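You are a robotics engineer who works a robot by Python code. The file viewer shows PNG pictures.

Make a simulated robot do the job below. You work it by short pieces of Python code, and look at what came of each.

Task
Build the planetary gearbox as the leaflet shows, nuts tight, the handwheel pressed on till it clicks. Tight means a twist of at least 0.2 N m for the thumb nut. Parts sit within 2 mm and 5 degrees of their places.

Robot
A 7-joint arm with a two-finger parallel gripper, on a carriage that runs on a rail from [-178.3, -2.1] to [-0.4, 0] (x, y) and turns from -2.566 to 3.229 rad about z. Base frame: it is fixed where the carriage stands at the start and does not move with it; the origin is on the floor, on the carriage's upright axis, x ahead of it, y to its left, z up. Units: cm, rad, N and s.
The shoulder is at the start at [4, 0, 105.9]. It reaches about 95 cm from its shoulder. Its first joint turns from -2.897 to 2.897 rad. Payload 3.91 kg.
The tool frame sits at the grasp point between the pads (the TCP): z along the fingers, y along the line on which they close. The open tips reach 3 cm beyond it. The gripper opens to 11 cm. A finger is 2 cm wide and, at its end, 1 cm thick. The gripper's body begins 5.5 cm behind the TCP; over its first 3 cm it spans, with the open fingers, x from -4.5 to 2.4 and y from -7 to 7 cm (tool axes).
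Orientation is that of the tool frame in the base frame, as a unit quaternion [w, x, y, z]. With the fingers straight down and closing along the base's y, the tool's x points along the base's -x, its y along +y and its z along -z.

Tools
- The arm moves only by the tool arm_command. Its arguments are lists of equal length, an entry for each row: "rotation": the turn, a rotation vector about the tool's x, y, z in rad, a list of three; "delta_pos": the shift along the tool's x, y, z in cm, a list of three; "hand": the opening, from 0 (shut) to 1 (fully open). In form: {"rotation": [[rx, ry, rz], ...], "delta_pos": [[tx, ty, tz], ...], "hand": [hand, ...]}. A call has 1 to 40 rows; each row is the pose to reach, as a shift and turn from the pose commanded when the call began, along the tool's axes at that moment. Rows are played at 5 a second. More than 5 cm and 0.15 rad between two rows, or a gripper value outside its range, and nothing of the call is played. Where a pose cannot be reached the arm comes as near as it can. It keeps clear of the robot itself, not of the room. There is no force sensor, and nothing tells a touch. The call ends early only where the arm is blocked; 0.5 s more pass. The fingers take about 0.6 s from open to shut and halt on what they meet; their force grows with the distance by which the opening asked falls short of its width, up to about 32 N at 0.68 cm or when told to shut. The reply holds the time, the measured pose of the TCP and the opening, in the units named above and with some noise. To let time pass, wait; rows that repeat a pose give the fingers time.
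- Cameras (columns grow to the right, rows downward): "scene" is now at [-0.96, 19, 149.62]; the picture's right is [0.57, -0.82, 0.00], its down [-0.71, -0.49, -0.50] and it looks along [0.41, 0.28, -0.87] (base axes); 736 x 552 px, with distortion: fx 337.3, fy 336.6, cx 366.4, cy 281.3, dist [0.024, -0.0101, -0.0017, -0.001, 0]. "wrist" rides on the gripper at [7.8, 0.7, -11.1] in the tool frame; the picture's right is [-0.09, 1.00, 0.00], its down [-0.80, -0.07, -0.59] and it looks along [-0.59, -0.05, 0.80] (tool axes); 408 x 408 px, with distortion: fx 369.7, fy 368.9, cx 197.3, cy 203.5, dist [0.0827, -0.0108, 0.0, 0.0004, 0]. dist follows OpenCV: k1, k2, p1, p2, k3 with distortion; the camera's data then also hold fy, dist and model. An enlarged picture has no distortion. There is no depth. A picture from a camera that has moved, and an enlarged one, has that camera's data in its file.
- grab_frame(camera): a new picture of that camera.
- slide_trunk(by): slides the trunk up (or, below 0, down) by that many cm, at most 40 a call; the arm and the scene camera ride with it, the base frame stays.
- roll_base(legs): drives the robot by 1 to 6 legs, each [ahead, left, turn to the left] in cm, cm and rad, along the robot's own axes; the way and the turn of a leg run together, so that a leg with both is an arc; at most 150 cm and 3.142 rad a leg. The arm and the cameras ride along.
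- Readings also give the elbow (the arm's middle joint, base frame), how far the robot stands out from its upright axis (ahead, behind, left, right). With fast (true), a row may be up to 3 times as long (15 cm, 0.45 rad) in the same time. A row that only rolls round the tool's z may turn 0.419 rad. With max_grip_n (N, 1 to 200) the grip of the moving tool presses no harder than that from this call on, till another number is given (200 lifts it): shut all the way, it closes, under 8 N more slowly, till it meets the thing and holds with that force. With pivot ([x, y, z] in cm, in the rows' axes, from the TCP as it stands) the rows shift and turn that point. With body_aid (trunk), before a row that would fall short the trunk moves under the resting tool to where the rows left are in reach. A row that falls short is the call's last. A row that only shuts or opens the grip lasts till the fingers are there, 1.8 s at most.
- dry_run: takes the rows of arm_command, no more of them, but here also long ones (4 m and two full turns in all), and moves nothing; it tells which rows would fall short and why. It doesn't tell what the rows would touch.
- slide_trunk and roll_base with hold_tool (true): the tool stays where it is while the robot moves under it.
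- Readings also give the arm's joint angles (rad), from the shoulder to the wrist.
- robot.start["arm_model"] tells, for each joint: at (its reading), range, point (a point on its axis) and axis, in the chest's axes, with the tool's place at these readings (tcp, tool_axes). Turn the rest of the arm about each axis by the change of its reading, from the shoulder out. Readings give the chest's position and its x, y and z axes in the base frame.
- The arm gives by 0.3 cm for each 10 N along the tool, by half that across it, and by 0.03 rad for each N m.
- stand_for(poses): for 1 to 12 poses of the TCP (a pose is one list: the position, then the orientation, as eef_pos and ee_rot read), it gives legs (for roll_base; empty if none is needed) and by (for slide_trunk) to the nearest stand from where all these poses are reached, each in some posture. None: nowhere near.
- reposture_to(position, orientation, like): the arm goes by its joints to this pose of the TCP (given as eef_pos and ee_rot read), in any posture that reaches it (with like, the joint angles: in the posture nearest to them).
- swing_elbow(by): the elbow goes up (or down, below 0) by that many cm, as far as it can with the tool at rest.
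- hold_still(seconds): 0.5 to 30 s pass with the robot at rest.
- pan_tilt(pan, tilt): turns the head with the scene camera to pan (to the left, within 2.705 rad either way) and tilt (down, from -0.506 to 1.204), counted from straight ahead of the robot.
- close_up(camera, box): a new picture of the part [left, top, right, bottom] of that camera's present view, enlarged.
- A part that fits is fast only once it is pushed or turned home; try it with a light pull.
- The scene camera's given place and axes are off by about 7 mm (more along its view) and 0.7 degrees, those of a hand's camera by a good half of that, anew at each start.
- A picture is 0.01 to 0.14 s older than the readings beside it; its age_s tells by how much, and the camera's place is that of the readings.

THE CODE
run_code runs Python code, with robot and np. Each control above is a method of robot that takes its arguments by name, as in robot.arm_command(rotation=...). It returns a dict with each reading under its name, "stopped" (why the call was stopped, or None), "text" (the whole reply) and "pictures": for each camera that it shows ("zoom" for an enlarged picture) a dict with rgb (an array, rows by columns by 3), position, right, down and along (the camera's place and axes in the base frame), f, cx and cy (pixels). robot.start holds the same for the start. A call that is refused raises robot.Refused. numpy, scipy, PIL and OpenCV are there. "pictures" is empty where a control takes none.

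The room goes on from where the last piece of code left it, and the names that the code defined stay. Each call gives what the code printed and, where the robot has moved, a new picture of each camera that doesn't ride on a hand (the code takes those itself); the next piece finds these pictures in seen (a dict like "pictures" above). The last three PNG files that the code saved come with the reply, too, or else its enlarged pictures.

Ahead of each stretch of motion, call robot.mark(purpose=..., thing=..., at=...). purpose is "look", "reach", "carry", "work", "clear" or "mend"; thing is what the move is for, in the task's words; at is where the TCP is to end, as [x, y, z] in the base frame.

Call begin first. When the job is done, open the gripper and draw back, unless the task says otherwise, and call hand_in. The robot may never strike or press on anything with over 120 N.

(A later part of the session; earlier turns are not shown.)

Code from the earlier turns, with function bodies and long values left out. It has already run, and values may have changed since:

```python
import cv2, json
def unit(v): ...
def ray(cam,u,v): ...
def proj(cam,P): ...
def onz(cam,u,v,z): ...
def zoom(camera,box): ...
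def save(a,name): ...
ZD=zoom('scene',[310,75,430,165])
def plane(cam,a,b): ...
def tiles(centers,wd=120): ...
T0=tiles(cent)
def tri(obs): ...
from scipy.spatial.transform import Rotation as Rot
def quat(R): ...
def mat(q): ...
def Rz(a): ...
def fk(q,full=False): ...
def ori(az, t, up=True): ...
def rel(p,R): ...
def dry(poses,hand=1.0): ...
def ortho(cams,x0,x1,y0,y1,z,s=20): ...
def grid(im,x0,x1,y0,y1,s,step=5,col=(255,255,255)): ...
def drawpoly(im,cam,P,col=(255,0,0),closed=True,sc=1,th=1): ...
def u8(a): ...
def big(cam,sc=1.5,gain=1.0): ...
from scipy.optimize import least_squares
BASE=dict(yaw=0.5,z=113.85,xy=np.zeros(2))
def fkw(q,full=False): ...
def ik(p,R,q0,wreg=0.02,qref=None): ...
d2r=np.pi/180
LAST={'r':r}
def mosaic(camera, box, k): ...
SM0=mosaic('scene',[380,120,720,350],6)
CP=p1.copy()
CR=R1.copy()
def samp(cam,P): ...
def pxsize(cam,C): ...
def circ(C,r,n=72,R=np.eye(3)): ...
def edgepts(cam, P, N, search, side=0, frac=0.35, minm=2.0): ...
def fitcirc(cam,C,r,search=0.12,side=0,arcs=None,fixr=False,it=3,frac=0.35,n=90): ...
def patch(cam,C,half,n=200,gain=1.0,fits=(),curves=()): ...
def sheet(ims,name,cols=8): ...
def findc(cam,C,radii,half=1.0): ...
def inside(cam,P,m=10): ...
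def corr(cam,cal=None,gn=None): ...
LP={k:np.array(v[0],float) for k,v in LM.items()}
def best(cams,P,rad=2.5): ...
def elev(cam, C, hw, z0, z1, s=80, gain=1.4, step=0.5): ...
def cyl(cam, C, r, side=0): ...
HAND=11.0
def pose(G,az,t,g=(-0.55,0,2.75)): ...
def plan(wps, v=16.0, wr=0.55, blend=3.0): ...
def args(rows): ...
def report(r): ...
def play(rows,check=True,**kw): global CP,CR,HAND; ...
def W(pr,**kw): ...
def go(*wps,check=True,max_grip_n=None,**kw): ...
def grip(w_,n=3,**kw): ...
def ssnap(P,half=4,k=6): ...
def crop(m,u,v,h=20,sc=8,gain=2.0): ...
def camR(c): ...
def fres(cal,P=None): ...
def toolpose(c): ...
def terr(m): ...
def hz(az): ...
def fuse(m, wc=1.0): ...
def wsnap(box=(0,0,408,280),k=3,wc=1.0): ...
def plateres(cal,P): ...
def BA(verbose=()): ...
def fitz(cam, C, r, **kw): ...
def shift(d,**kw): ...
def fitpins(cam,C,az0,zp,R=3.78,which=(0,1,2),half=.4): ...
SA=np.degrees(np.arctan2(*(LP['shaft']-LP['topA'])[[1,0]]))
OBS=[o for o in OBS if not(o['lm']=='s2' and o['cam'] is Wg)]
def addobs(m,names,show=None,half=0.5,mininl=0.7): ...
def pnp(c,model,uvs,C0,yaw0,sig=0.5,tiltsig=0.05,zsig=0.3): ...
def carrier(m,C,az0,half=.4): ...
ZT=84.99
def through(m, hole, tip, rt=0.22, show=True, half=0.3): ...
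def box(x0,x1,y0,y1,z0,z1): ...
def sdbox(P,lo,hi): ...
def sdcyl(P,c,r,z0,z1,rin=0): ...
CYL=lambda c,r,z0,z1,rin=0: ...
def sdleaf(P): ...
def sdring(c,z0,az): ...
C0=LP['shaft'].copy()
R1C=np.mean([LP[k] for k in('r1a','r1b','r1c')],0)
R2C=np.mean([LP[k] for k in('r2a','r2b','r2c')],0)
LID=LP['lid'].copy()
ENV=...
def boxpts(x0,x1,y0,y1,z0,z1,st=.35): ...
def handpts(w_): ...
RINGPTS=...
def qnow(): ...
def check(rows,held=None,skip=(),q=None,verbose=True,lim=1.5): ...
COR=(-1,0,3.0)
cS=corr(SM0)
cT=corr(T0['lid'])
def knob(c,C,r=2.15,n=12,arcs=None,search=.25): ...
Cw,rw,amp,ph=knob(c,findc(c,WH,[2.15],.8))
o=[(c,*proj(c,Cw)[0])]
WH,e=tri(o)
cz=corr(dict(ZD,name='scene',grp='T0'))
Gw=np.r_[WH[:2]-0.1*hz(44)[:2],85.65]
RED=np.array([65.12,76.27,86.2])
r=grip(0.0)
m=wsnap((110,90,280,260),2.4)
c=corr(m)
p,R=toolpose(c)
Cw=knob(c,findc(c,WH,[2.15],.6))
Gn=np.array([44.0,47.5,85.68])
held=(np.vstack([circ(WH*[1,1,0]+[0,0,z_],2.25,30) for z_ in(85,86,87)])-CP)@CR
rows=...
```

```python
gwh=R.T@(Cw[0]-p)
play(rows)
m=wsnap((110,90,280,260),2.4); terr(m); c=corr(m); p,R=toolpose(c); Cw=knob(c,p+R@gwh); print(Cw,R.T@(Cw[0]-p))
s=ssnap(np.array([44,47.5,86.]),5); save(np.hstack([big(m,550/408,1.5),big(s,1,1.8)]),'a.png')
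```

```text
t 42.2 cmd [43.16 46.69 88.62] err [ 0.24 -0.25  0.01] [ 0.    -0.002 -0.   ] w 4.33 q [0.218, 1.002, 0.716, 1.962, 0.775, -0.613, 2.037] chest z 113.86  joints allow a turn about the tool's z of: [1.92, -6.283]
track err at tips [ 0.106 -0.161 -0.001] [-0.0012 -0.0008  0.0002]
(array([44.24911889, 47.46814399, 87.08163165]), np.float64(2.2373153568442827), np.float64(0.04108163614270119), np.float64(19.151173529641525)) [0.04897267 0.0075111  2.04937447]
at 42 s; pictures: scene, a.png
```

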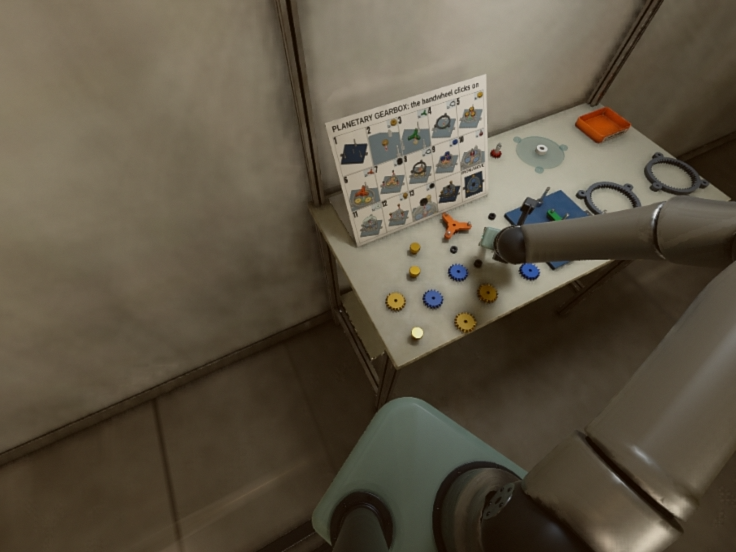

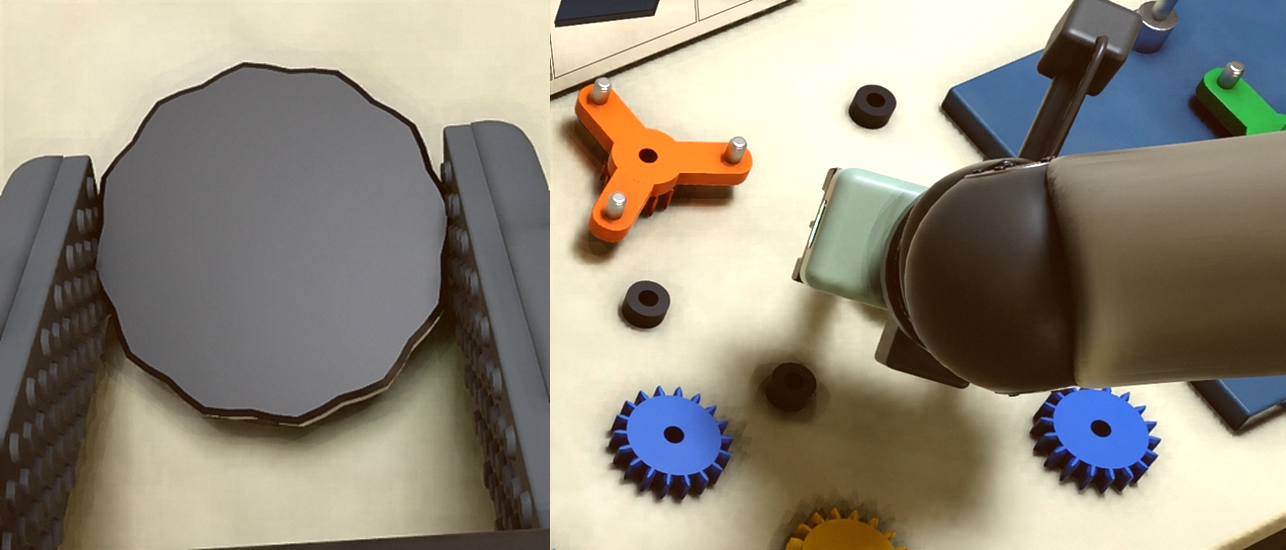

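```python
robot.mark(purpose='clear',thing='handwheel',at=(CP+[0,0,9]).tolist())
grip(5.6,3)
m=wsnap((110,90,280,260),2.4); c=corr(m); WH=knob(c,np.r_[Cw[0][:2],87.05])[0]; print(WH)
ENV['wheel']=CYL(WH.copy(),2.25,85,87.1); ENV['red']=(lambda c:lambda P:np.minimum(sdcyl(P,c,1.7,85,86.25),sdcyl(P,c,.7,85,89.5)))(RED.copy())
def ringR(az,pitch=0,roll=0):
    # ring frame: x toward the gripped ear, z its normal; az: way from that ear to the centre
    return Rz(az*d2r)@Rot.from_rotvec([0,pitch*d2r,0]).as_matrix()@Rot.from_rotvec([roll*d2r,0,0]).as_matrix()@Rz(np.pi)
def hold(pr,C,Rr): return (pr[1].T@(C-pr[0]),pr[1].T@Rr)        # part in the tool frame
def put(H,Rr,loc,P):
    R=Rr@H[1].T; C=np.asarray(P,float)-Rr@np.asarray(loc,float); return C-R@H[0],R
EARR=np.array([-4.14,7.17,-.635]); EARL=np.array([-4.14,-7.17,-.635]); EARG=np.array([8.28,0,0])
z_save=BASE['z']; BASE['z']=97.0
for t_,dl in ((60,3),(62,0),(58,3)):
    pk=pose(np.r_[LP['r1b'][:2],ZT+.12],74.3-dl,t_,COR); H=hold(pk,R1C,ringR(74.3)); held=H[0]+RINGPTS@H[1].T
    sh=fkw(np.zeros(7),True)[2][1]; print('t',t_,'dl',dl,'pick stretch',np.linalg.norm(pk[0]-20.5*pk[1][:,2]-sh).round(2))
    for roll,ear in ((90,EARR),(-90,EARL)):
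        for pitch in (0,4):
            Ph=np.r_[(R2C+4.35*hz(193))[:2],ZT+.35+1.24]
            o=[(np.linalg.norm((lambda pr:pr[0]-20.5*pr[1][:,2])(put(H,ringR(az,pitch,roll),ear,Ph))-sh),az) for az in range(-20,70)]
            s_,az=min(o); pr=put(H,ringR(az,pitch,roll),ear,Ph); Pw=pr[0]+held@pr[1].T
            print('  roll',roll,'pitch',pitch,'az',az,'stretch',s_.round(2),'wrist',(pr[0]-20.5*pr[1][:,2]).round(1),'gap to ring2',ENV['ring2'](Pw).min().round(2))
BASE['z']=z_save
```

```text
t 43.1 cmd [43.16 46.69 88.62] err [ 0.23 -0.25  0.01] [ 0.    -0.002 -0.   ] w 5.61 q [0.218, 1.002, 0.716, 1.962, 0.775, -0.613, 2.037] chest z 113.86  joints allow a turn about the tool's z of: [1.92, -6.283]
[44.25793556 47.46988642 87.05      ]
t 60 dl 3 pick stretch 72.31
  roll 90 pitch 0 az 3 stretch 72.97 wrist [70.5 30.8 94.8] gap to ring2 0.17
  roll 90 pitch 4 az 2 stretch 73.55 wrist [70.9 31.4 97. ] gap to ring2 0.2
  roll -90 pitch 0 az 44 stretch 73.07 wrist [70.5 30.9 92.7] gap to ring2 0.13
  roll -90 pitch 4 az 44 stretch 73.44 wrist [70.8 31.2 94.9] gap to ring2 0.15
t 62 dl 0 pick stretch 72.99
  roll 90 pitch 0 az 4 stretch 72.82 wrist [70.2 30.9 93.7] gap to ring2 0.17
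  roll 90 pitch 4 az 4 stretch 73.3 wrist [70.8 30.9 96. ] gap to ring2 0.21
  roll -90 pitch 0 az 43 stretch 72.82 wrist [70.4 30.6 93.8] gap to ring2 0.13
  roll -90 pitch 4 az 43 stretch 73.3 wrist [70.8 31.  96. ] gap to ring2 0.15
t 58 dl 3 pick stretch 72.56
  roll 90 pitch 0 az 1 stretch 73.15 wrist [70.5 31.2 94.8] gap to ring2 0.16
  roll 90 pitch 4 az 1 stretch 73.71 wrist [71.1 31.2 97. ] gap to ring2 0.2
  roll -90 pitch 0 az 45 stretch 73.24 wrist [70.5 31.1 92.7] gap to ring2 0.13
  roll -90 pitch 4 az 46 stretch 73.61 wrist [71.1 30.9 94.9] gap to ring2 0.16
at 43 s; pictures: scene, 348_zoom.png
```

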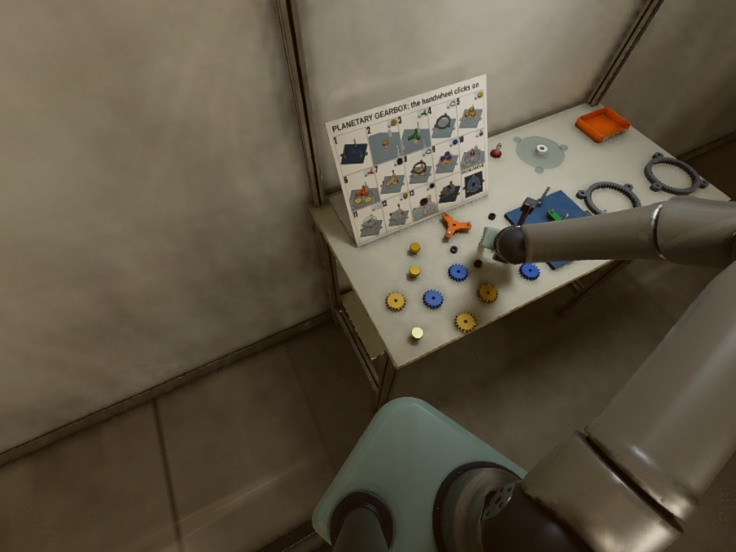

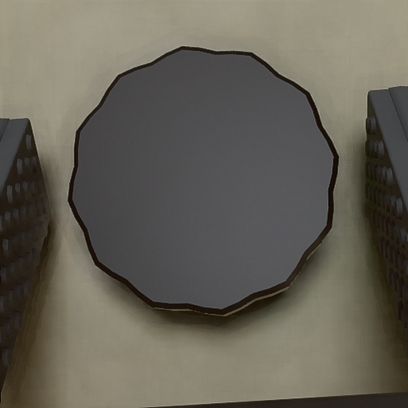

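```python
class Sim:
    def __enter__(s): s.st=(CP.copy(),CR.copy(),HAND,BASE['z']); s.q=qnow(); return s
    def __exit__(s,*a):
        global CP,CR,HAND
        CP,CR,HAND,BASE['z']=s.st
    def go(s,name,*wps,held=None,skip=(),lim=1.5,**kw):
        global CP,CR,HAND
        rows=plan(list(wps),**kw); print(name,end=': '); Q=check(rows,held,skip,s.q,lim=lim); s.q=Q[-1]; CP,CR,HAND=rows[-1]; print('     q',s.q.round(2),'max step',np.abs(np.diff(Q,axis=0)).max().round(2) if len(Q)>1 else 0); return rows
    def trunk(s,by):
        global CP
        BASE['z']+=by; CP=CP+[0,0,by]
Ge=np.r_[LP['r1b'][:2],ZT+.12]; pk=pose(Ge,74.3,60,COR); H=hold(pk,R1C,ringR(74.3)); held=H[0]+RINGPTS@H[1].T
Ph=np.r_[(R2C+4.35*hz(193))[:2],ZT+.35+1.24]; FARIN=np.array([-5.83,0,-1.27])
with Sim() as S:
    S.go('to ring',shift([0,0,9],b=4),W(pose([60,42,99.5],58,50,COR),w=4.0),W(pose(Ge+[0,0,12+4.5],74.3,60,COR)),skip=['wheel'],blend=6)
    S.trunk(-12)
    S.go('down',W(pk,v=6))
    HAND=2.4
    S.go('lift',shift([0,0,3],v=6),W(put(H,ringR(55,0,25),EARG,[84,38,95])),W(put(H,ringR(4,3,90),EARR,Ph+[-3,-1,3.5])),W(put(H,ringR(4,3,90),EARR,Ph+[0,0,1.8]),v=6),held=held,skip=['ring1'])
    S.go('hook',W(put(H,ringR(4,3,90),EARR,Ph),v=3),held=held,skip=['ring1'])
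    Pe=np.r_[(np.array([84.5,37.8,0])+4.6*hz(197))[:2],Ph[2]]
    S.go('pull',W(put(H,ringR(10,3,90),EARR,Pe),v=6),held=held,skip=['ring1','ring2'],lim=2.5)
    Pr=np.r_[(RED+2.1*hz(55))[:2],ZT+.95]
    S.go('to red',shift([0,0,6]),W(put(H,ringR(30,10,45),EARG,[64,42,104])),W(put(H,ringR(55,25,0),FARIN,Pr+[-1,-1,7.5])),W(put(H,ringR(55,25,0),FARIN,Pr),v=6),held=held,skip=['ring1','ring2'],lim=2)
    S.go('rake',W(put(H,ringR(62,25,0),FARIN,np.r_[(np.array([62,65.5,0])+1.65*hz(65))[:2],Pr[2]]),v=5),held=held,skip=['ring1','ring2','red'],lim=2.5)
    S.go('place',shift([0,0,8]),W(put(H,ringR(SA),[0,0,0],np.r_[C0[:2],97])),W(put(H,ringR(SA),[0,0,0],np.r_[C0[:2],89.2]),v=5),held=held,skip=['ring1','ring2','red'],lim=2)
```

```text
to ring: 17 rows; stretch 73.20 ikerr 0.00 q6 -0.6 0.88 q5 0.48 1.02 | 
     q [0.43 1.34 0.6  0.56 0.48 0.88 1.7 ] max step 0.21
down: 5 rows; stretch 73.31 ikerr 0.00 q6 0.86 0.88 q5 0.49 0.49 | fingers-table 0.12@4, fingers-ring1 0.50@4
     q [0.43 1.41 0.61 0.54 0.49 0.86 1.64] max step 0.02
lift: 25 rows; stretch 74.92 ikerr 0.40 q6 -0.29 0.99 q5 0.37 0.95 | held-table 1.05@0, fingers-table 1.17@0, held-ring2 1.28@24
     q [ 0.35  1.71  1.88  0.52  0.58 -0.09  2.25] max step 0.25
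hook: 4 rows; stretch 73.60 ikerr 0.00 q6 -0.08 -0.06 q5 0.55 0.57 | held-ring2 0.20@3, held-table 0.35@3
     q [ 0.34  1.74  1.91  0.49  0.55 -0.06  2.24] max step 0.01
pull: 20 rows; stretch 72.56 ikerr 0.00 q6 -0.62 -0.15 q5 0.19 0.43 | held-table 0.35@0, held-plate 1.29@19
     q [ 1.03  2.06  1.82  1.85  0.19 -0.62  2.47] max step 0.13
to red: 28 rows; stretch 74.03 ikerr 0.00 q6 -1.15 -0.52 q5 0.21 1.69 | held-table 0.32@27, held-red 0.40@27, held-lid 0.49@27, held-wall 1.05@27
     q [-0.15  1.41  1.46  0.4   1.67 -1.07  0.11] max step 0.2
rake: 13 rows; stretch 73.29 ikerr 0.00 q6 -1.05 -0.98 q5 1.64 1.66 | held-table 0.32@0, held-lid 0.43@1, held-leaf 0.98@12, held-studC 1.81@12, held-wall 1.91@0
     q [ 0.39  1.32  1.48  1.25  1.65 -0.98  0.34] max step 0.11
place: 18 rows; stretch 65.39 ikerr 0.00 q6 -1.13 -0.91 q5 0.58 1.73 | held-studC -0.02@17, held-studA -0.02@17, held-studB -0.02@17, fingers-studA 0.32@17, held-leaf 1.07@0, held-green 1.23@16, held-plate 1.57@17, held-table 1.60@0, fingers-plate 1.70@17
     q [ 0.77  1.34  1.38  2.05  0.58 -1.13  1.64] max step 0.23
at 43 s; pictures: none, as the robot has not moved
```

```python
def jpath(qa,qb,w_,n=20): return [(*fkw(qa+(qb-qa)*s),w_) for s in np.linspace(0,1,n)]
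WQ3=np.array([.01,.01,1,.01,.01,.01,.01])
with Sim() as S:
    S.go('up',shift([0,0,9.5],w=5.6),skip=['wheel'])
    hv=pose(Ge+[0,0,12+4.5],74.3,60,COR); qb,e=ik(*hv,np.array([.6,1.5,1.6,.55,2.5,-.8,-1.2]),wreg=WQ3); print(qb.round(2),e)
    jp=jpath(S.q,qb,5.6); check(jp,lim=6); print(np.array([p for p,_,_ in jp[::3]]).round(0).tolist())
    S.q=qb; CP,CR=hv; HAND=4.0
    S.trunk(-12)
    S.go('down',W(pk,v=6))
    HAND=2.4
    S.go('lift',shift([0,0,3],v=6),W(put(H,ringR(56,10,-35),EARG,[84,37,97])),W(put(H,ringR(44,3,-90),EARL,Ph+[-3,-1,3.5])),W(put(H,ringR(44,3,-90),EARL,Ph+[0,0,1.8]),v=6),held=held,skip=['ring1'])
    S.go('hook',W(put(H,ringR(44,3,-90),EARL,Ph),v=3),held=held,skip=['ring1'])
    S.go('pull',W(put(H,ringR(40,3,-90),EARL,Pe),v=6),held=held,skip=['ring1','ring2'],lim=3.5)
    S.go('to red',shift([0,0,7]),W(put(H,ringR(48,15,-45),EARG,[64,42,104])),W(put(H,ringR(55,23,0),FARIN,Pr+[-1,-1,7.5])),W(put(H,ringR(55,23,0),FARIN,Pr),v=6),held=held,skip=['ring1','ring2'],lim=2)
    S.go('rake',W(put(H,ringR(62,25,0),FARIN,np.r_[(np.array([62.3,65.5,0])+1.65*hz(65))[:2],Pr[2]]),v=5),held=held,skip=['ring1','ring2','red'],lim=2.5)
    S.go('place',shift([0,0,8]),W(put(H,ringR(SA),[0,0,0],np.r_[C0[:2],97])),W(put(H,ringR(SA),[0,0,0],np.r_[C0[:2],89.2]),v=5),held=held,skip=['ring1','ring2','red'],lim=2)
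```

```text
up: 5 rows; stretch 47.42 ikerr 0.00 q6 -0.6 -0.46 q5 0.81 1.08 | 
     q [ 0.2   0.75  0.71  1.99  1.08 -0.46  1.87] max step 0.09
[ 0.55  1.57  1.6   0.56  2.42 -0.92 -1.09] 1.3281727733731958e-06
20 rows; stretch 73.20 ikerr 0.00 q6 -0.92 -0.39 q5 1.08 2.38 | 
[[43.0, 47.0, 98.0], [48.0, 51.0, 101.0], [54.0, 53.0, 103.0], [60.0, 53.0, 105.0], [66.0, 51.0, 106.0], [72.0, 46.0, 106.0], [78.0, 39.0, 105.0]]
down: 5 rows; stretch 73.31 ikerr 0.00 q6 -0.91 -0.89 q5 2.42 2.42 | fingers-table 0.12@4, fingers-ring1 0.50@4
     q [ 0.55  1.64  1.6   0.54  2.42 -0.89 -1.15] max step 0.01
lift: 22 rows; stretch 73.46 ikerr 0.00 q6 -0.93 -0.27 q5 0.23 2.42 | held-table 1.06@0, fingers-table 1.19@0, held-ring2 1.22@21
     q [ 0.28  1.46  0.8   0.52  0.26 -0.41  0.51] max step 0.35
hook: 4 rows; stretch 73.59 ikerr 0.00 q6 -0.41 -0.41 q5 0.22 0.25 | held-ring2 0.16@3, held-table 0.35@3
     q [ 0.27  1.49  0.8   0.5   0.22 -0.41  0.55] max step 0.01
pull: 21 rows; stretch 72.59 ikerr 0.00 q6 -1.23 -0.49 q5 0.16 0.19 | body-studB -0.33@8, held-table 0.35@1, body-studA 2.97@16, held-plate 3.39@20, body-green 3.42@13, body-plate 3.42@9
     q [ 0.68  1.06  0.88  1.85  0.18 -1.23  0.74] max step 0.12
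to red: 25 rows; stretch 73.03 ikerr 0.00 q6 -1.22 -0.87 q5 0.2 1.71 | held-table 0.37@24, held-red 0.40@24, held-lid 0.50@24, held-wall 1.09@24, held-studB 1.55@6
     q [-0.06  1.39  1.39  0.59  1.69 -0.99  0.22] max step 0.17
rake: 12 rows; stretch 72.32 ikerr 0.00 q6 -0.99 -0.95 q5 1.68 1.7 | held-table 0.32@11, held-lid 0.43@1, held-leaf 1.21@11, held-studC 1.78@11, held-wall 2.02@0
     q [ 0.38  1.29  1.43  1.24  1.7  -0.95  0.32] max step 0.08
place: 18 rows; stretch 65.60 ikerr 0.00 q6 -1.1 -0.85 q5 0.59 1.77 | held-studC -0.02@17, held-studA -0.02@17, held-studB -0.02@17, fingers-studA 0.32@17, held-green 1.23@16, held-leaf 1.32@0, held-plate 1.57@17, held-table 1.60@0, fingers-plate 1.70@17
     q [ 0.76  1.29  1.34  2.05  0.59 -1.1   1.7 ] max step 0.24
at 43 s; pictures: none, as the robot has not moved
```

```python
go(shift([0,0,3.5],w=5.6),shift([0,0,9.5],w=4.0))
robot.mark(purpose='reach',thing='ring gear',at=pk[0].tolist())
r=robot.reposture_to(position=hv[0].tolist(),orientation=quat(hv[1]),like=qb.tolist()); LAST['r']=r; CP,CR=hv[0].copy(),hv[1].copy(); report(r)
mA=wsnap(); z0=r['chest position'][2]
r=robot.slide_trunk(by=-12); LAST['r']=r; CP=CP+[0,0,-12]; report(r)
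mB=wsnap(); terr(mA); terr(mB)
save(np.hstack([big(mA,.6,1.3),big(mB,.6,1.3)]),'a.png')
```

```text
t 44.6 cmd [43.16 46.69 98.12] err [ 0.08  0.06 -0.05] [ 0.    -0.002 -0.   ] w 4.01 q [0.197, 0.745, 0.703, 1.991, 1.08, -0.464, 1.876] chest z 113.86  joints allow a turn about the tool's z of: [2.094, -6.283]
t 48.5 cmd [ 79.61  35.53 103.98] err [-0.07 -0.07  0.  ] [ 0.001 -0.001  0.   ] w 4.01 q [0.562, 1.592, 1.649, 0.578, 2.36, -0.918, -1.073] chest z 114.04 
t 50.8 cmd [79.61 35.53 91.98] err [0.02 0.02 0.03] [ 0.001 -0.002 -0.004] w 4.01 q [0.56, 1.58, 1.621, 0.572, 2.393, -0.915, -1.08] chest z 101.86 
track err at tips [-0.009  0.043 -0.019] [ 0.0033 -0.0029 -0.0014]
track err at tips [ 0.044 -0.011  0.018] [ 0.0022 -0.0018 -0.0026]
at 51 s; pictures: scene, a.png
```

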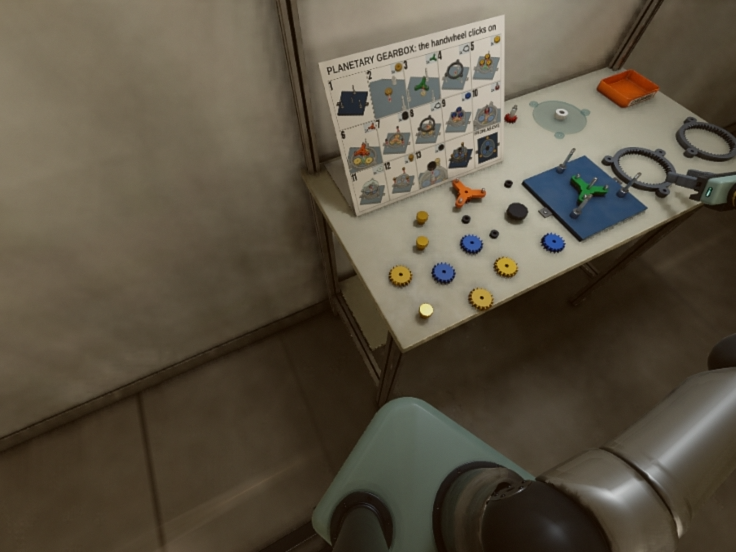

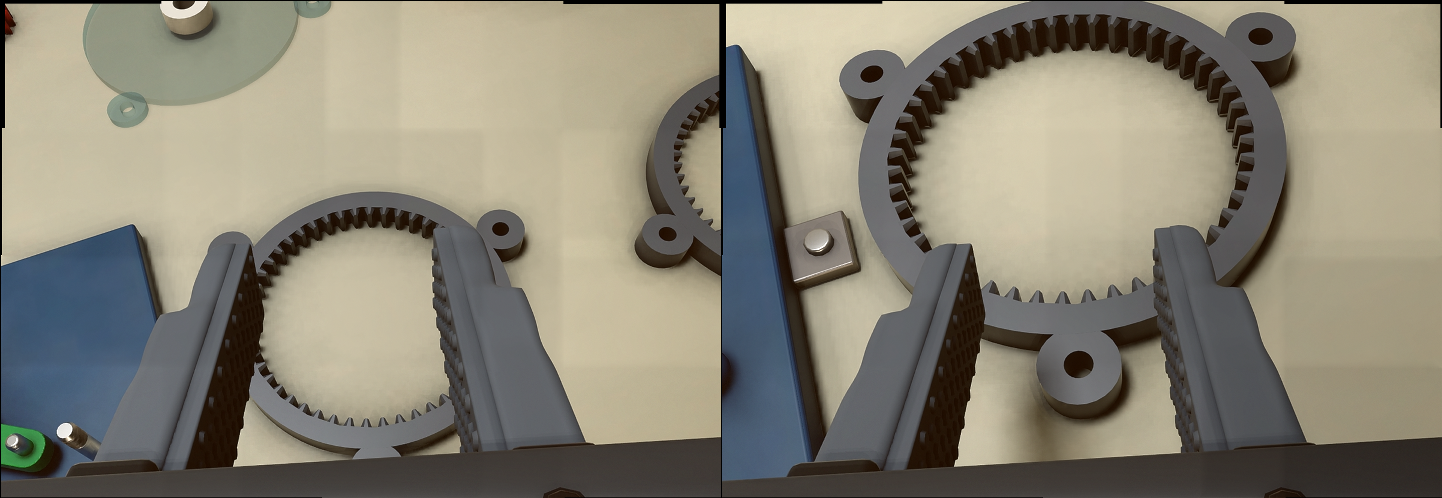

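```python
addobs(mA,['r1c','r2a','topB']); addobs(mB,['r1a','r1b','r1c'])
SM1=mosaic('scene',[385,95,736,325],6); SM1['grp']='SM1'
addobs(SM1,['r1a','r1c','r2a','r2b','r2c','topA','topB','topC','s1','s2','s3','b1','b2','b3','y1','y2','y3','orange'])
BA([mA['grp'],mB['grp'],'SM1','r1a','r1b','r1c','r2a','r2b','r2c','shaft','s3','topA','topB','topC']); terr(mA); terr(mB)
R1C=np.mean([LP[k] for k in('r1a','r1b','r1c')],0); R2C=np.mean([LP[k] for k in('r2a','r2b','r2c')],0)
azof=lambda v:np.degrees(np.arctan2(v[1],v[0]))%360
for C,ks in((R1C,('r1a','r1b','r1c')),(R2C,('r2a','r2b','r2c'))): print(C.round(3),[(np.hypot(*(LP[k]-C)[:2]).round(3),azof(LP[k]-C).round(2)) for k in ks])
def polar(cam,C,r0,r1,a0=0,a1=360,sa=6,sr=100,R=np.eye(3)):
    A,Rr=np.meshgrid(np.arange(a0,a1,1/sa)*d2r,np.arange(r1,r0,-1/sr)); v,ok=samp(cam,np.asarray(C)+np.stack([Rr*np.cos(A),Rr*np.sin(A),0*A],-1)@R.T); return v*ok[...,None],ok
ims=[]
for a0 in (254.3-50,74.3-50):
    v,ok=polar(corr(mB),R1C,5.3,7.5,a0,a0+100,12,110); im=u8(v*1.8)
    for k in range(-6,7): x=int((50+7.5*k)*12); cv2.line(im,(x,60),(x,100),(255,0,255))
    for rr in(5.5,6,6.5,7): y=int((7.5-rr)*110); cv2.line(im,(0,y),(20,y),(0,255,0))
    ims.append(im)
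save(np.vstack(ims),'a.png')
```

```text
r1c [0.094 0.138 0.   ] 0.43 1.0 
r2a [0.129 0.128 0.   ] 0.431 1.0 
topB [0.005 0.109 0.   ] 0.301 0.99 
r1a [ 0.047 -0.019  0.   ] 0.428 1.0 
r1b [0.023 0.025 0.   ] 0.431 1.0 
r1c [ 0.008 -0.01   0.   ] 0.429 1.0 
r1a [-0.02  0.01  0.  ] 0.416 1.0 
r1c [-0.026 -0.002  0.   ] 0.42 1.0 
r2a [-0.023 -0.003  0.   ] 0.419 1.0 
r2b [-0.036 -0.011  0.   ] 0.42 1.0 
r2c outside
topA [-0.015 -0.01   0.   ] 0.302 0.8 
topB [-0.025 -0.009  0.   ] 0.296 0.88 
topC [-0.035 -0.003  0.   ] 0.294 0.86 
s1 [-0.021  0.001  0.   ] 0.425 1.0 
s2 [-0.026  0.003  0.   ] 0.426 1.0 
s3 [-0.117  0.109  0.   ] 0.427 1.0 
b1 [-0.006 -0.003  0.   ] 0.412 1.0 
b2 [-0.025 -0.005  0.   ] 0.409 1.0 
b3 [-0.026 -0.003  0.   ] 0.408 1.0 
y1 [-0.007  0.002  0.   ] 0.413 1.0 
y2 [-0.001  0.007  0.   ] 0.412 1.0 
y3 [-0.012 -0.002  0.   ] 0.413 1.0 
orange [-0.026 -0.001  0.   ] 0.409 1.0 
rms 0.49 max 5.7 scene [ 0.1     0.4561  0.0573  0.0019  0.0064 -0.0076] wrist [ 0.2028  0.1286  0.3679  0.0077 -0.0048 -0.0009]
SM1 [ 0.0126 -0.0059  0.0014 -0.     -0.      0.    ]
W22 [-0.0048 -0.0265 -0.0466 -0.0011  0.0006  0.    ]
W23 [ 0.0072 -0.0179  0.032   0.0006 -0.0001  0.0004]
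r1a [76.668 51.491 86.257] [0.05 0.05 0.07]
r1b [80.211 37.575 86.26 ] [0.05 0.04 0.07]
r1c [90.485 47.604 86.259] [0.06 0.06 0.07]
r2a [98.174 44.287 86.257] [0.08 0.06 0.07]
r2b [109.342  53.312  86.258] [0.1  0.08 0.07]
r2c [111.571  39.133  86.258] [0.1  0.07 0.07]
s3 [36.481 44.826 85.948] [0.04 0.04 0.07]
shaft [62.138 45.143 91.199] [0.04 0.04 0.08]
topA [55.003 40.925 92.973] [0.04 0.03 0.06]
topB [69.355 41.072 92.968] [0.04 0.04 0.06]
topC [62.054 53.43  92.972] [0.04 0.04 0.06]
track err at tips [-0.022  0.002 -0.076] [ 0.0022 -0.0023 -0.0013]
track err at tips [ 0.049 -0.02   0.055] [ 0.0028 -0.0019 -0.0022]
[82.455 45.557 86.259] [(np.float64(8.288), np.float64(134.28)), (np.float64(8.291), np.float64(254.3)), (np.float64(8.287), np.float64(14.3))]
[106.362  45.577  86.258] [(np.float64(8.289), np.float64(188.96)), (np.float64(8.289), np.float64(68.93)), (np.float64(8.286), np.float64(308.95))]
at 51 s; pictures: a.png
```

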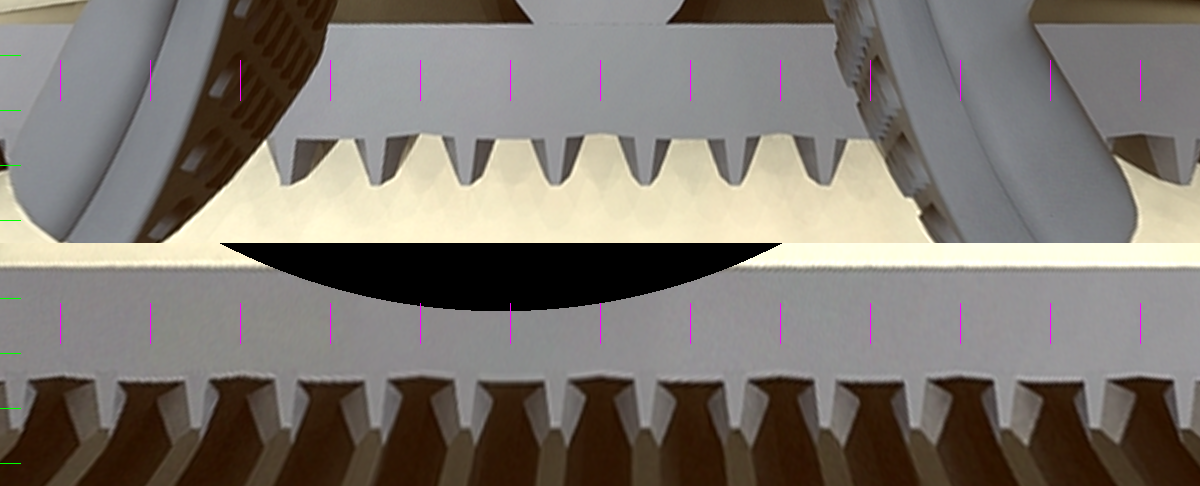

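```python
o=OBS[[i for i,o in enumerate(OBS) if o['lm']=='s3' and o['cam'] is SM1][0]]; OBS=[q for q in OBS if q is not o]; BA(['shaft','s3'])
S3=onz(corr(SM1),*o['uv'],LP['s3'][2]); print(S3)
ZT=85.0; C0=LP['shaft'].copy()
R1C=np.mean([LP[k] for k in('r1a','r1b','r1c')],0); R2C=np.mean([LP[k] for k in('r2a','r2b','r2c')],0); ENV['ring2']=sdring(R2C,ZT,189)
Ge=np.r_[LP['r1b'][:2],ZT+.12]; pk=pose(Ge,74.3,60,COR)
go(W(pose(Ge+[0,0,1.2],74.3,60,COR),v=6),W(pk,v=3),blend=.5)
r=grip(0.0)
def ringfit(cams,C,Rr,search=.12,show=None,zsig=.3,lid=False,holes=(0,1,2),rim=True):
    # pose of a ring (top face centre, rotation) from its ear holes and outer edge in one or more pictures
    C=np.array(C,float)
    for it in range(3):
        data=[]
        for c in cams:
            vd=Rr.T@(C-c['position']); loc=[];nor=[];side=[]
            for i in holes:
                a=np.linspace(0,2*np.pi,40,endpoint=False); N=np.c_[np.cos(a),np.sin(a),0*a]; loc.append(8.29*hz(120*i)+.425*N); nor.append(N); side.append(1)
            if rim:
                a=np.linspace(0,2*np.pi,240,endpoint=False); a=a[np.abs((np.degrees(a)+60)%120-60)>13]; N=np.c_[np.cos(a),np.sin(a),0*a]; loc.append(7.29*N); nor.append(N); side.append(-1)
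            for L_,N,sd in zip(loc,nor,side):
                d=edgepts(c,C+L_@Rr.T,N@Rr.T,max(search/(1+it*it),3*pxsize(c,C)),sd); k=np.isfinite(d)
                if c['name']=='wrist' and k.any():
                    uv=proj(c,C+L_@Rr.T); k&=~handmask(c,uv)
                if k.sum()>3: data.append((c,L_[k],N[k],np.array([ray(c,*u) for u in proj(c,C+(L_[k]+d[k,None]*N[k])@Rr.T)])))
        def f(x):
            R=Rot.from_rotvec(x[3:]).as_matrix()@Rr; Cc=C+x[:3]; out=[]
            for c,L_,N,D in data:
                o=R.T@(c['position']-Cc); Dl=D@R; E=o+Dl*(-o[2]/Dl[:,2:]); out.append(((E-L_)*N).sum(1)/(pxsize(c,C)*.6))
            return np.r_[np.concatenate(out),x[:3]/zsig,x[3:]/.05]
        s=least_squares(f,np.zeros(6),loss='cauchy',f_scale=1.5); C=C+s.x[:3]; Rr=Rot.from_rotvec(s.x[3:]).as_matrix()@Rr
    print('ring fit inliers',(np.abs(s.fun[:-6])<2).mean().round(2),len(s.fun))
    if show is not None:
        for c in cams:
            im=big(c,1,1.5)
            for P in [circ([0,0,0],7.29,120)]+[circ(8.29*hz(120*i),r_) for i in range(3) for r_ in(.425,1.24)]: drawpoly(im,c,C+P@Rr.T,(255,0,255))
            show.append(im)
    return C,Rr
def handmask(c,uv):
    p,R=toolpose(c); h,w_=c['rgb'].shape[:2]; M=np.zeros((h,w_),np.uint8); g=c['grip']/2
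    for b in [box(-1.05,1.05,s*(g-.05),s*(g+1.2),3.05,1) for s in(-1,1)]+[box(-1.05,1.05,s*(g-.05),s*(g+1.75),1.2,-5.5) for s in(-1,1)]+[box(-2.4,2.5,-7,7,-5.4,-8)]:
        cv2.fillConvexPoly(M,cv2.convexHull(np.round(proj(c,p+b@R.T)).astype(np.int32)),1)
    return M[np.clip(uv[:,1].astype(int),0,h-1),np.clip(uv[:,0].astype(int),0,w_-1)]>0
def ringang(Rr):
    f=-Rr[:,0]; return 'az %.2f pitch %.2f roll %.2f'%(azof(f),-np.degrees(np.arcsin(f[2])),-np.degrees(np.arcsin(Rr[2,1])))
m=wsnap(); c=corr(m); tp=toolpose(c); C,Rr=ringfit([c],R1C,ringR(74.3)); print(C,ringang(Rr)); H0=hold(tp,C,Rr)
robot.mark(purpose='carry',thing='ring gear',at=(CP+[0,0,3]).tolist())
go(shift([0,0,3],v=4))
m=wsnap(); terr(m); c=corr(m); tp=toolpose(c); sh=[]; C,Rr=ringfit([c],tp[0]+tp[1]@H0[0],tp[1]@H0[1],.3,sh); print(C,ringang(Rr)); H=hold(tp,C,Rr); print(H0[0],H[0])
save(cv2.resize(sh[0],None,fx=.8,fy=.8,interpolation=cv2.INTER_AREA),'a.png')
```

```text
rms 0.32 max 2.4 scene [ 0.0997  0.453   0.0565  0.0019  0.0064 -0.0076] wrist [ 0.2045  0.1262  0.3677  0.0075 -0.0048 -0.0009]
s3 [36.482 44.823 85.95 ] [0.04 0.04 0.07]
shaft [62.137 45.144 91.199] [0.04 0.04 0.08]
[36.38053431 44.93267213 85.95027237]
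t 52.5 cmd [79.64 35.56 87.49] err [-0.07  0.04  0.04] [ 0.002 -0.001  0.003] w 4.01 q [0.552, 1.646, 1.628, 0.557, 2.388, -0.888, -1.14] chest z 101.86  joints allow a turn about the tool's z of: [4.189, -1.92]
t 53.4 cmd [79.64 35.56 87.49] err [-0.06  0.04  0.04] [ 0.003 -0.001  0.   ] w 2.38 q [0.553, 1.646, 1.628, 0.559, 2.388, -0.887, -1.138] chest z 101.86  joints allow a turn about the tool's z of: [4.189, -1.92]
ring fit inliers 0.98 150
[82.38981929 45.60940866 86.23420425] az 74.28 pitch 0.05 roll -0.00
t 54.7 cmd [79.64 35.56 90.49] err [-0.07  0.17  0.  ] [-0.004  0.001  0.001] w 2.31 q [0.557, 1.6, 1.625, 0.571, 2.381, -0.906, -1.091] chest z 101.86  joints allow a turn about the tool's z of: [4.189, -1.92]
track err at tips [-0.024  0.085 -0.009] [-0.0039  0.0002 -0.0032]
ring fit inliers 0.59 79
[82.36652317 46.33451877 88.12618768] az 75.63 pitch 1.80 roll 2.30
[ 4.12368845 -0.0247081   9.59248048] [ 3.51388361 -0.27763616 10.72089437]
at 55 s; pictures: scene, a.png
```

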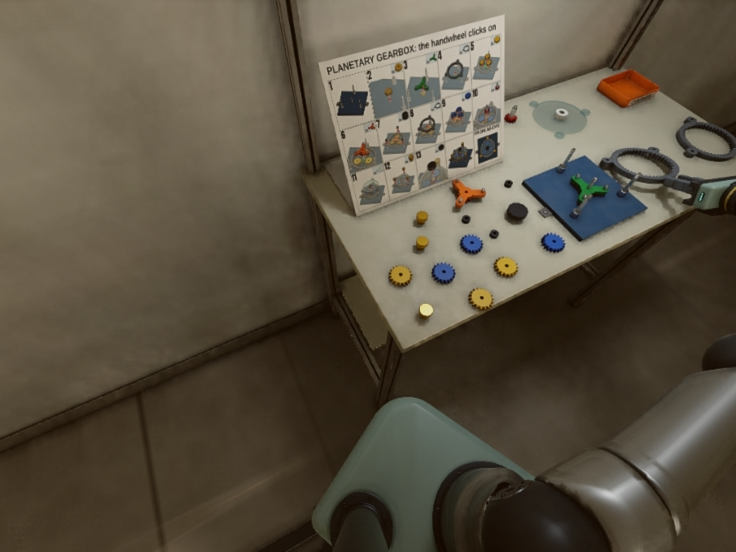

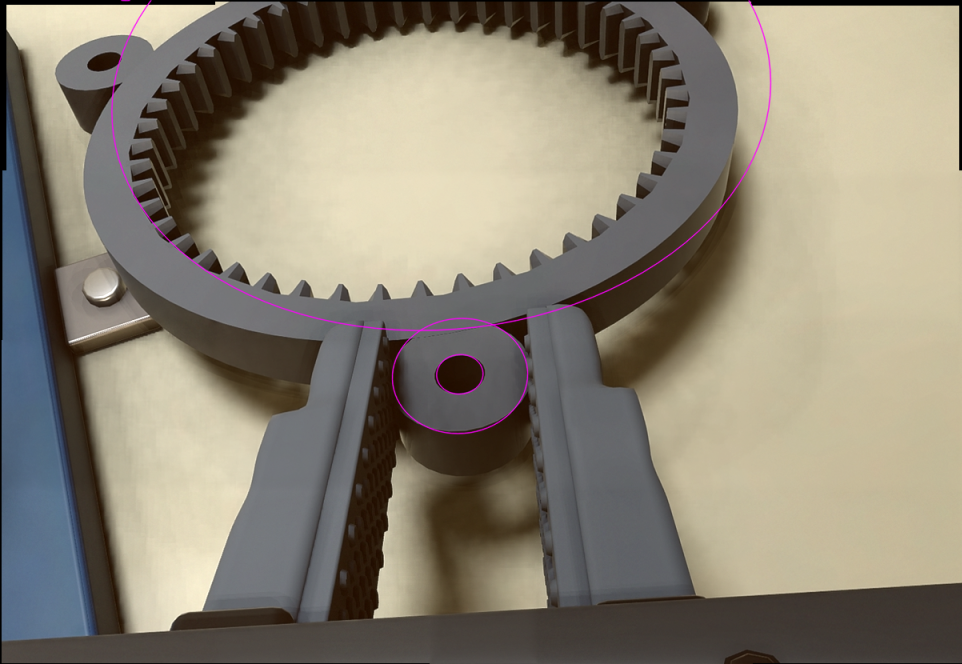

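```python
s=ssnap(R1C,11); cs=corr(s); c=corr(m); tp=toolpose(c)
# coarse pose from the two visible holes and the rim
def ringinit(c,holes,rimuv,C,Rr):
    def f(x):
        R=Rot.from_rotvec(x[3:]).as_matrix()@Rr; out=[]
        for i,uv in holes.items(): out+=list(proj(c,C+x[:3]+R@(8.29*hz(120*i)))[0]-uv)
        for uv in rimuv:
            o=R.T@(c['position']-C-x[:3]); d=R.T@ray(c,*uv); E=o-d*o[2]/d[2]; out.append((np.hypot(*E[:2])-7.29)*60)
        return np.r_[out,x[:3]*.5,x[3:]*2]
    x=least_squares(f,np.zeros(6)).x; return C+x[:3],Rot.from_rotvec(x[3:]).as_matrix()@Rr
C,Rr=ringinit(c,{0:np.array([460,374])/.8,2:np.array([104,62])/.8},np.array([[737,110],[84,180],[260,326],[640,262]])/.8,R1C+[0,0,1.5],ringR(78,9))
sh=[]; C,Rr=ringfit([c,cs],C,Rr,.2,sh); print(C,ringang(Rr)); H=hold(tp,C,Rr)
for Hh in (H0,H): print('ear top',(Hh[0]+Hh[1]@EARG).round(2),'ear bottom',(Hh[0]+Hh[1]@(EARG-[0,0,1.27])).round(2))
print('lowest',(C+RINGPTS@Rr.T)[:,2].min())
save(np.hstack([cv2.resize(sh[0],(796,550),interpolation=cv2.INTER_AREA),sh[1][:550]]),'a.png')
```

```text
ring fit inliers 0.89 513
[81.37329927 45.88510679 87.62005814] az 81.88 pitch 10.97 roll 1.25
ear top [-0.   -0.    2.41] ear bottom [-1.1  -0.    3.05]
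ear top [ 0.03 -0.01  2.61] ear bottom [-1.17 -0.01  3.03]
lowest 84.97186585576978
at 55 s; pictures: a.png
```

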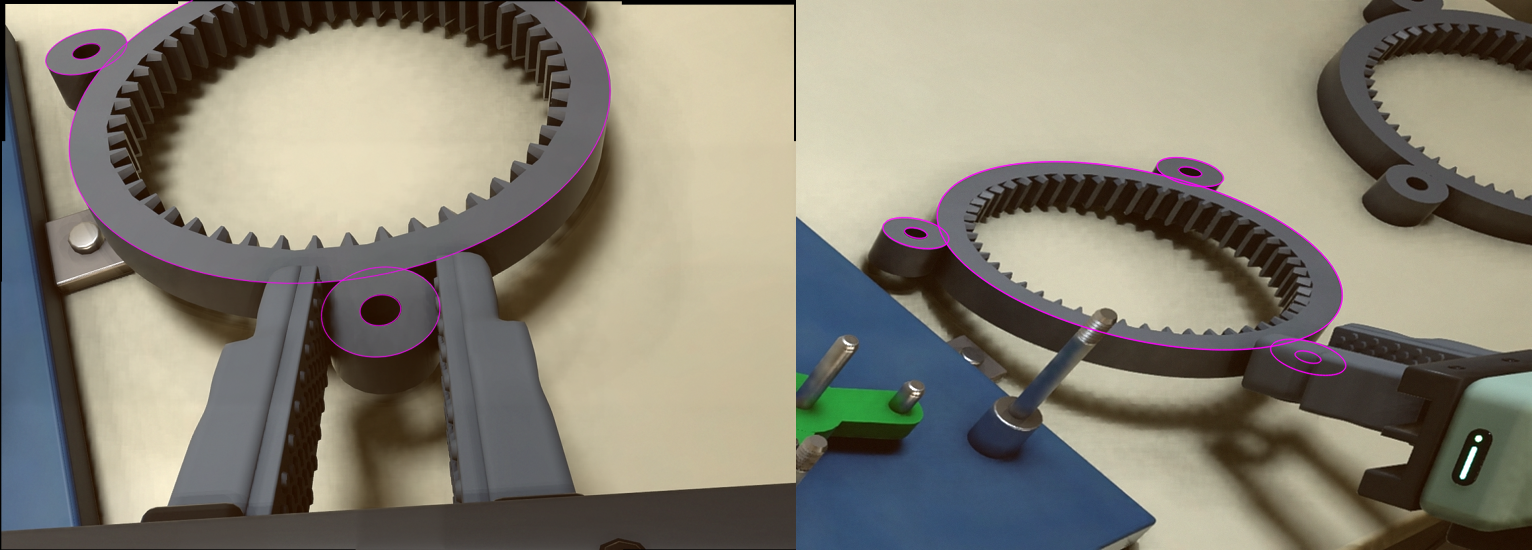

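```python
c1=corr(SM1)
for x in (45,60,75,85,100):
    P=np.array([[x+dx,30.9,85.0] for dx in np.linspace(-2,2,9)]); 
    print(x,[np.nanmedian(30.9-edgepts(cc,P,np.tile([0,-1.,0],(9,1)),.8)).round(2) for cc in(c1,corr(SM0))],end='; ')
im=grid(ortho([corr(mB)],71,79,40,50,85.3,40)*1.5,71,79,40,50,40,1,(255,0,255)); im2=grid(ortho([corr(SM0)],70,90,27,37,85.0,40)*1.8,70,90,27,37,40,1,(255,0,255))
save(np.hstack([im,im2]),'a.png')
```

```text
45 [np.float64(30.43), np.float64(30.51)]; 60 [np.float64(30.59), np.float64(30.67)]; 75 [np.float64(30.76), np.float64(30.84)]; 85 [np.float64(30.85), np.float64(31.35)]; code50:5: RuntimeWarning: All-NaN slice encountered
  print(x,[np.nanmedian(30.9-edgepts(cc,P,np.tile([0,-1.,0],(9,1)),.8)).round(2) for cc in(c1,corr(SM0))],end='; ')
100 [np.float64(nan), np.float64(31.55)];
at 55 s; pictures: a.png
```

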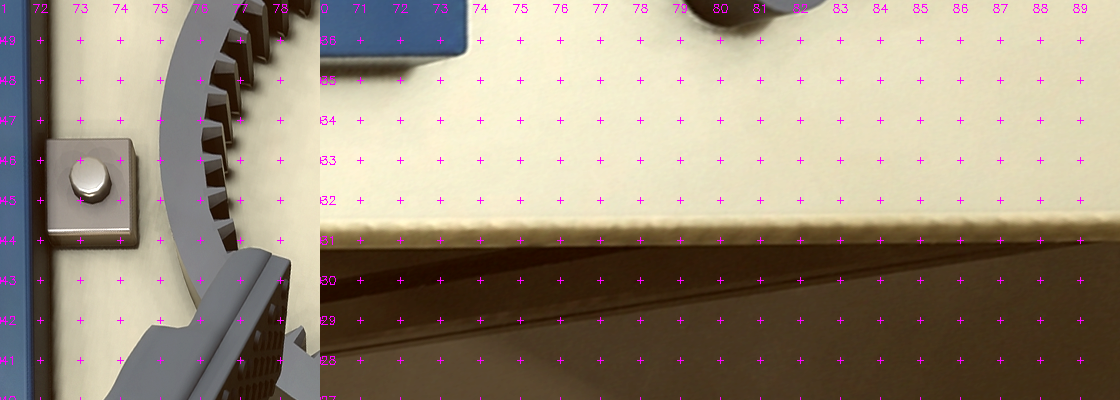

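```python
ENV['tab']=lambda P:sdbox(P,[72,43.8,84.9],[74.45,46.6,85.7]); ENV['table']=lambda P:sdbox(P,[4.5,30.7,80],[113.5,84,ZT])
Cn,Rn=C.copy(),Rr.copy()
RE=np.array([82.0,35.6,86.27]); EA=62.0     # ring at the table edge, and the way from its ear to its centre
ear0=np.r_[LP['r1b'][:2],ZT+.22]; ear1=np.r_[(RE-8.29*hz(EA))[:2],ZT+.22]; daz=74.3-81.9
drag=[W(pose(ear0+[.2,-.2,1.6],65+daz+7.6,60,COR),v=4),W(pose(ear0+[.3,-1.0,0],72+daz,60,COR),v=4,b=.8),W(pose(ear1,EA+daz,60,COR),v=6)]
rows=plan(drag); check(rows,skip=['ring1'])
print('ring-tab/plate',[round(min(ENV['tab'](Pw).min(),ENV['plate'](Pw).min()),2) for Pw in [(p+R@np.array(COR))*[1,1,0]+[0,0,86.27]+8.29*hz(azof(R[:,2])-daz)+RINGPTS@ringR(azof(R[:,2])-daz).T for p,R,_ in rows]])
HF=(np.array([0,.635,3+7.15]),np.array([[0,-1,0],[0,0,1],[-1,0,0.]]))   # ring in the tool frame for the flat pinch
heldF=HF[0]+RINGPTS@HF[1].T; pin=put(HF,ringR(EA),[0,0,0],RE); print(np.linalg.det(HF[1]),pin[1].round(2))
Ph=np.r_[(R2C+4.3*hz(193))[:2],ZT+.33+1.24]; R2E=np.array([81.5,35.6,86.27]); Pe=np.r_[(R2E+4.6*hz(200))[:2],Ph[2]]
Pr=np.r_[(RED+2.2*hz(58))[:2],ZT+.95]; Pl=np.r_[(LID+2.2*hz(38))[:2],ZT+1.35]
with Sim() as S:
    S.go('drag',*drag,skip=['ring1'])
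    ENV['ring1']=sdring(RE,ZT,EA+180)
    S.go('back',shift(-5*hz(EA)+[0,0,1.5],w=4.0))
    pre=(pin[0]-5.5*hz(EA),pin[1]); qb,e=ik(*pre,np.array([.6,1.3,.5,1.2,1.5,.9,-.4]),wreg=WQ3); print(qb.round(2),e)
    jp=jpath(S.q,qb,4); check(jp,lim=6); print(np.array([p for p,_,_ in jp[::3]]).round(0).tolist())
    S.q=qb; CP,CR=pre; HAND=3.4
    S.go('in',W(pin,v=4)); HAND=1.3; sk=['ring1']
    S.go('to hook',shift([0,0,2.5],v=5),W(put(HF,ringR(42,3,45),EARG,[84,34,96])),W(put(HF,ringR(23.5,4,90),EARR,Ph+[-3,-1,3.5])),W(put(HF,ringR(23.5,4,90),EARR,Ph+[0,0,1.8]),v=6),held=heldF,skip=sk)
    S.go('hook',W(put(HF,ringR(23.5,4,90),EARR,Ph),v=3),held=heldF,skip=sk); sk+=['ring2']
    S.go('pull',W(put(HF,ringR(28,12,90),EARR,Ph+(Pe-Ph)*.3),v=6),W(put(HF,ringR(36,12,90),EARR,Pe),v=6),held=heldF,skip=sk,lim=3)
    S.go('to red',shift([0,0,8]),W(put(HF,ringR(48,22,45),EARG,[62,44,104])),W(put(HF,ringR(58,28,0),FARIN,Pr+[-1,-1,7])),W(put(HF,ringR(58,28,0),FARIN,Pr),v=6),held=heldF,skip=sk,lim=2)
    S.go('rake',W(put(HF,ringR(62,33,0),FARIN,np.r_[(np.array([60.6,64.2,0])+1.65*hz(65))[:2],Pr[2]+.1]),v=5),held=heldF,skip=sk+['red'],lim=2.5)
    S.go('to lid',shift([0,0,6]),W(put(HF,ringR(40,25,0),FARIN,Pl+[0,0,4])),W(put(HF,ringR(40,25,0),FARIN,Pl),v=5),held=heldF,skip=sk+['red'],lim=2.5)
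    S.go('rake',W(put(HF,ringR(36,30,0),FARIN,np.r_[(np.array([68.3,63.8,0])+1.55*hz(36))[:2],Pl[2]+.1]),v=5),held=heldF,skip=sk+['red','lid'],lim=2.5)
    S.go('return',shift([0,0,9]),W(put(HF,ringR(52,10,0),[0,0,0],[76,42,99])),W(put(HF,ringR(EA),[0,0,0],R2E+[0,0,4])),W(put(HF,ringR(EA),[0,0,0],R2E+[0,0,1.3]),v=5),held=heldF,skip=sk+['red','lid'],lim=2.5)
```

```text
13 rows; stretch 72.50 ikerr 0.00 q6 -0.83 -0.31 q5 2.24 2.36 | fingers-table 0.22@5
ring-tab/plate [np.float64(0.04), np.float64(0.8), np.float64(1.15), np.float64(1.22), np.float64(1.22), np.float64(1.2), np.float64(1.19), np.float64(1.33), np.float64(1.63), np.float64(1.9), np.float64(1.91), np.float64(1.93), np.float64(2.14)]
1.0 [[-0.88  0.    0.47]
 [ 0.47  0.    0.88]
 [ 0.    1.    0.  ]]
drag: 13 rows; stretch 72.50 ikerr 0.00 q6 -0.83 -0.31 q5 2.24 2.36 | fingers-table 0.22@5
     q [ 0.94  1.44  1.27  1.27  2.24 -0.31 -0.5 ] max step 0.13
back: 4 rows; stretch 63.45 ikerr 0.00 q6 -0.31 -0.3 q5 2.24 2.24 | fingers-ring1 0.69@0
     q [ 1.07  1.39  1.28  1.42  2.24 -0.3  -0.5 ] max step 0.05
[ 0.78  1.27  0.5   1.29  1.64  0.97 -1.07] 7.864636370826167e-06
20 rows; stretch 63.66 ikerr 0.00 q6 -0.25 0.69 q5 1.23 2.47 | fingers-ring1 1.64@4, fingers-table 4.91@2
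[[75.0, 22.0, 89.0], [77.0, 22.0, 87.0], [78.0, 21.0, 86.0], [79.0, 21.0, 85.0], [79.0, 21.0, 85.0], [78.0, 21.0, 85.0], [76.0, 22.0, 86.0]]
in: 7 rows; stretch 66.47 ikerr 0.00 q6 0.92 0.97 q5 1.64 1.65 | fingers-table 0.94@6, fingers-ring1 1.07@3
     q [ 0.67  1.33  0.51  1.14  1.64  0.92 -1.01] max step 0.02
to hook: 23 rows; stretch 73.40 ikerr 1.37 q6 0.23 0.91 q5 1.65 2.86 | held-table 0.94@0, fingers-table 0.94@0, held-ring2 1.28@22
     q [-0.1   1.51 -1.12  0.47  2.86  0.23  1.39] max step 0.81
hook: 4 rows; stretch 73.52 ikerr 0.95 q6 0.21 0.22 q5 2.86 2.86 | held-ring2 0.23@3, held-table 0.33@3
     q [ 0.31  1.63  1.42  0.42  2.86  0.21 -1.17] max step 1.4
pull: 22 rows; stretch 72.49 ikerr 0.90 q6 0.31 1.08 q5 2.68 2.86 | held-table 0.26@5
     q [-0.39  0.88 -0.84  1.9   2.68  1.08  0.8 ] max step 0.17
to red: 26 rows; stretch 67.24 ikerr 0.00 q6 0.66 1.06 q5 2.06 2.66 | held-table 0.25@25, held-red 0.50@25, held-lid 0.53@25, held-wall 1.19@25
     q [-0.77  1.27 -1.07  1.09  2.17  0.66  0.19] max step 0.1
rake: 14 rows; stretch 66.54 ikerr 0.00 q6 0.68 0.95 q5 2.17 2.2 | held-table 0.23@8, held-leaf 0.37@12, held-lid 0.50@0, held-studC 1.38@13, held-wall 2.05@0
     q [-0.88  1.08 -1.13  1.58  2.17  0.95 -0.09] max step 0.04
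to lid: 13 rows; stretch 71.40 ikerr 0.00 q6 0.39 0.95 q5 1.84 2.14 | held-lid 0.30@12, body-studC 0.36@12, held-leaf 0.58@0, held-table 0.72@12, held-studC 1.41@0
     q [-0.6   1.4  -1.15  0.78  1.91  0.39  0.72] max step 0.18
rake: 13 rows; stretch 70.54 ikerr 0.00 q6 0.4 0.49 q5 1.96 2.14 | body-studC 0.37@0, held-table 0.70@8, held-studC 2.03@12, held-plate 2.06@12
     q [-0.97  1.21 -1.22  1.45  2.14  0.49  0.4 ] max step 0.07
return: 20 rows; stretch 65.68 ikerr 0.00 q6 0.49 1.59 q5 1.89 2.86 | fingers-table 0.97@19, held-table 1.30@19, held-tab 1.78@19, held-plate 1.88@19, held-studC 2.18@0, held-studB 2.33@13
     q [-0.1   1.51 -1.04  1.18  2.86  1.58 -0.46] max step 0.21
at 55 s; pictures: none, as the robot has not moved
```

```python
ENV['ring1']=sdring(R1C,ZT,14.3)
robot.mark(purpose='mend',thing='ring gear',at=drag[-1]['p'].tolist())
go(*drag)
grip(4.0,3)
m=wsnap(); terr(m); c=corr(m); save(big(m,.7,1.4),'a.png')
```

```text
t 57.6 cmd [76.89 26.57 87.59] err [-0.12 -0.   -0.24] [-0.001  0.001  0.003] w 2.31 q [0.941, 1.45, 1.286, 1.276, 2.197, -0.323, -0.48] chest z 101.86  joints allow a turn about the tool's z of: [3.84, -2.618]
t 58.6 cmd [76.89 26.57 87.59] err [ 0.04  0.2  -0.24] [-0.001  0.001  0.003] w 3.98 q [0.939, 1.452, 1.286, 1.272, 2.197, -0.321, -0.48] chest z 101.86  joints allow a turn about the tool's z of: [3.84, -2.618]
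track err at tips [-0.001  0.112 -0.176] [-0.0011 -0.0002  0.0035]
at 59 s; pictures: scene, a.png
```

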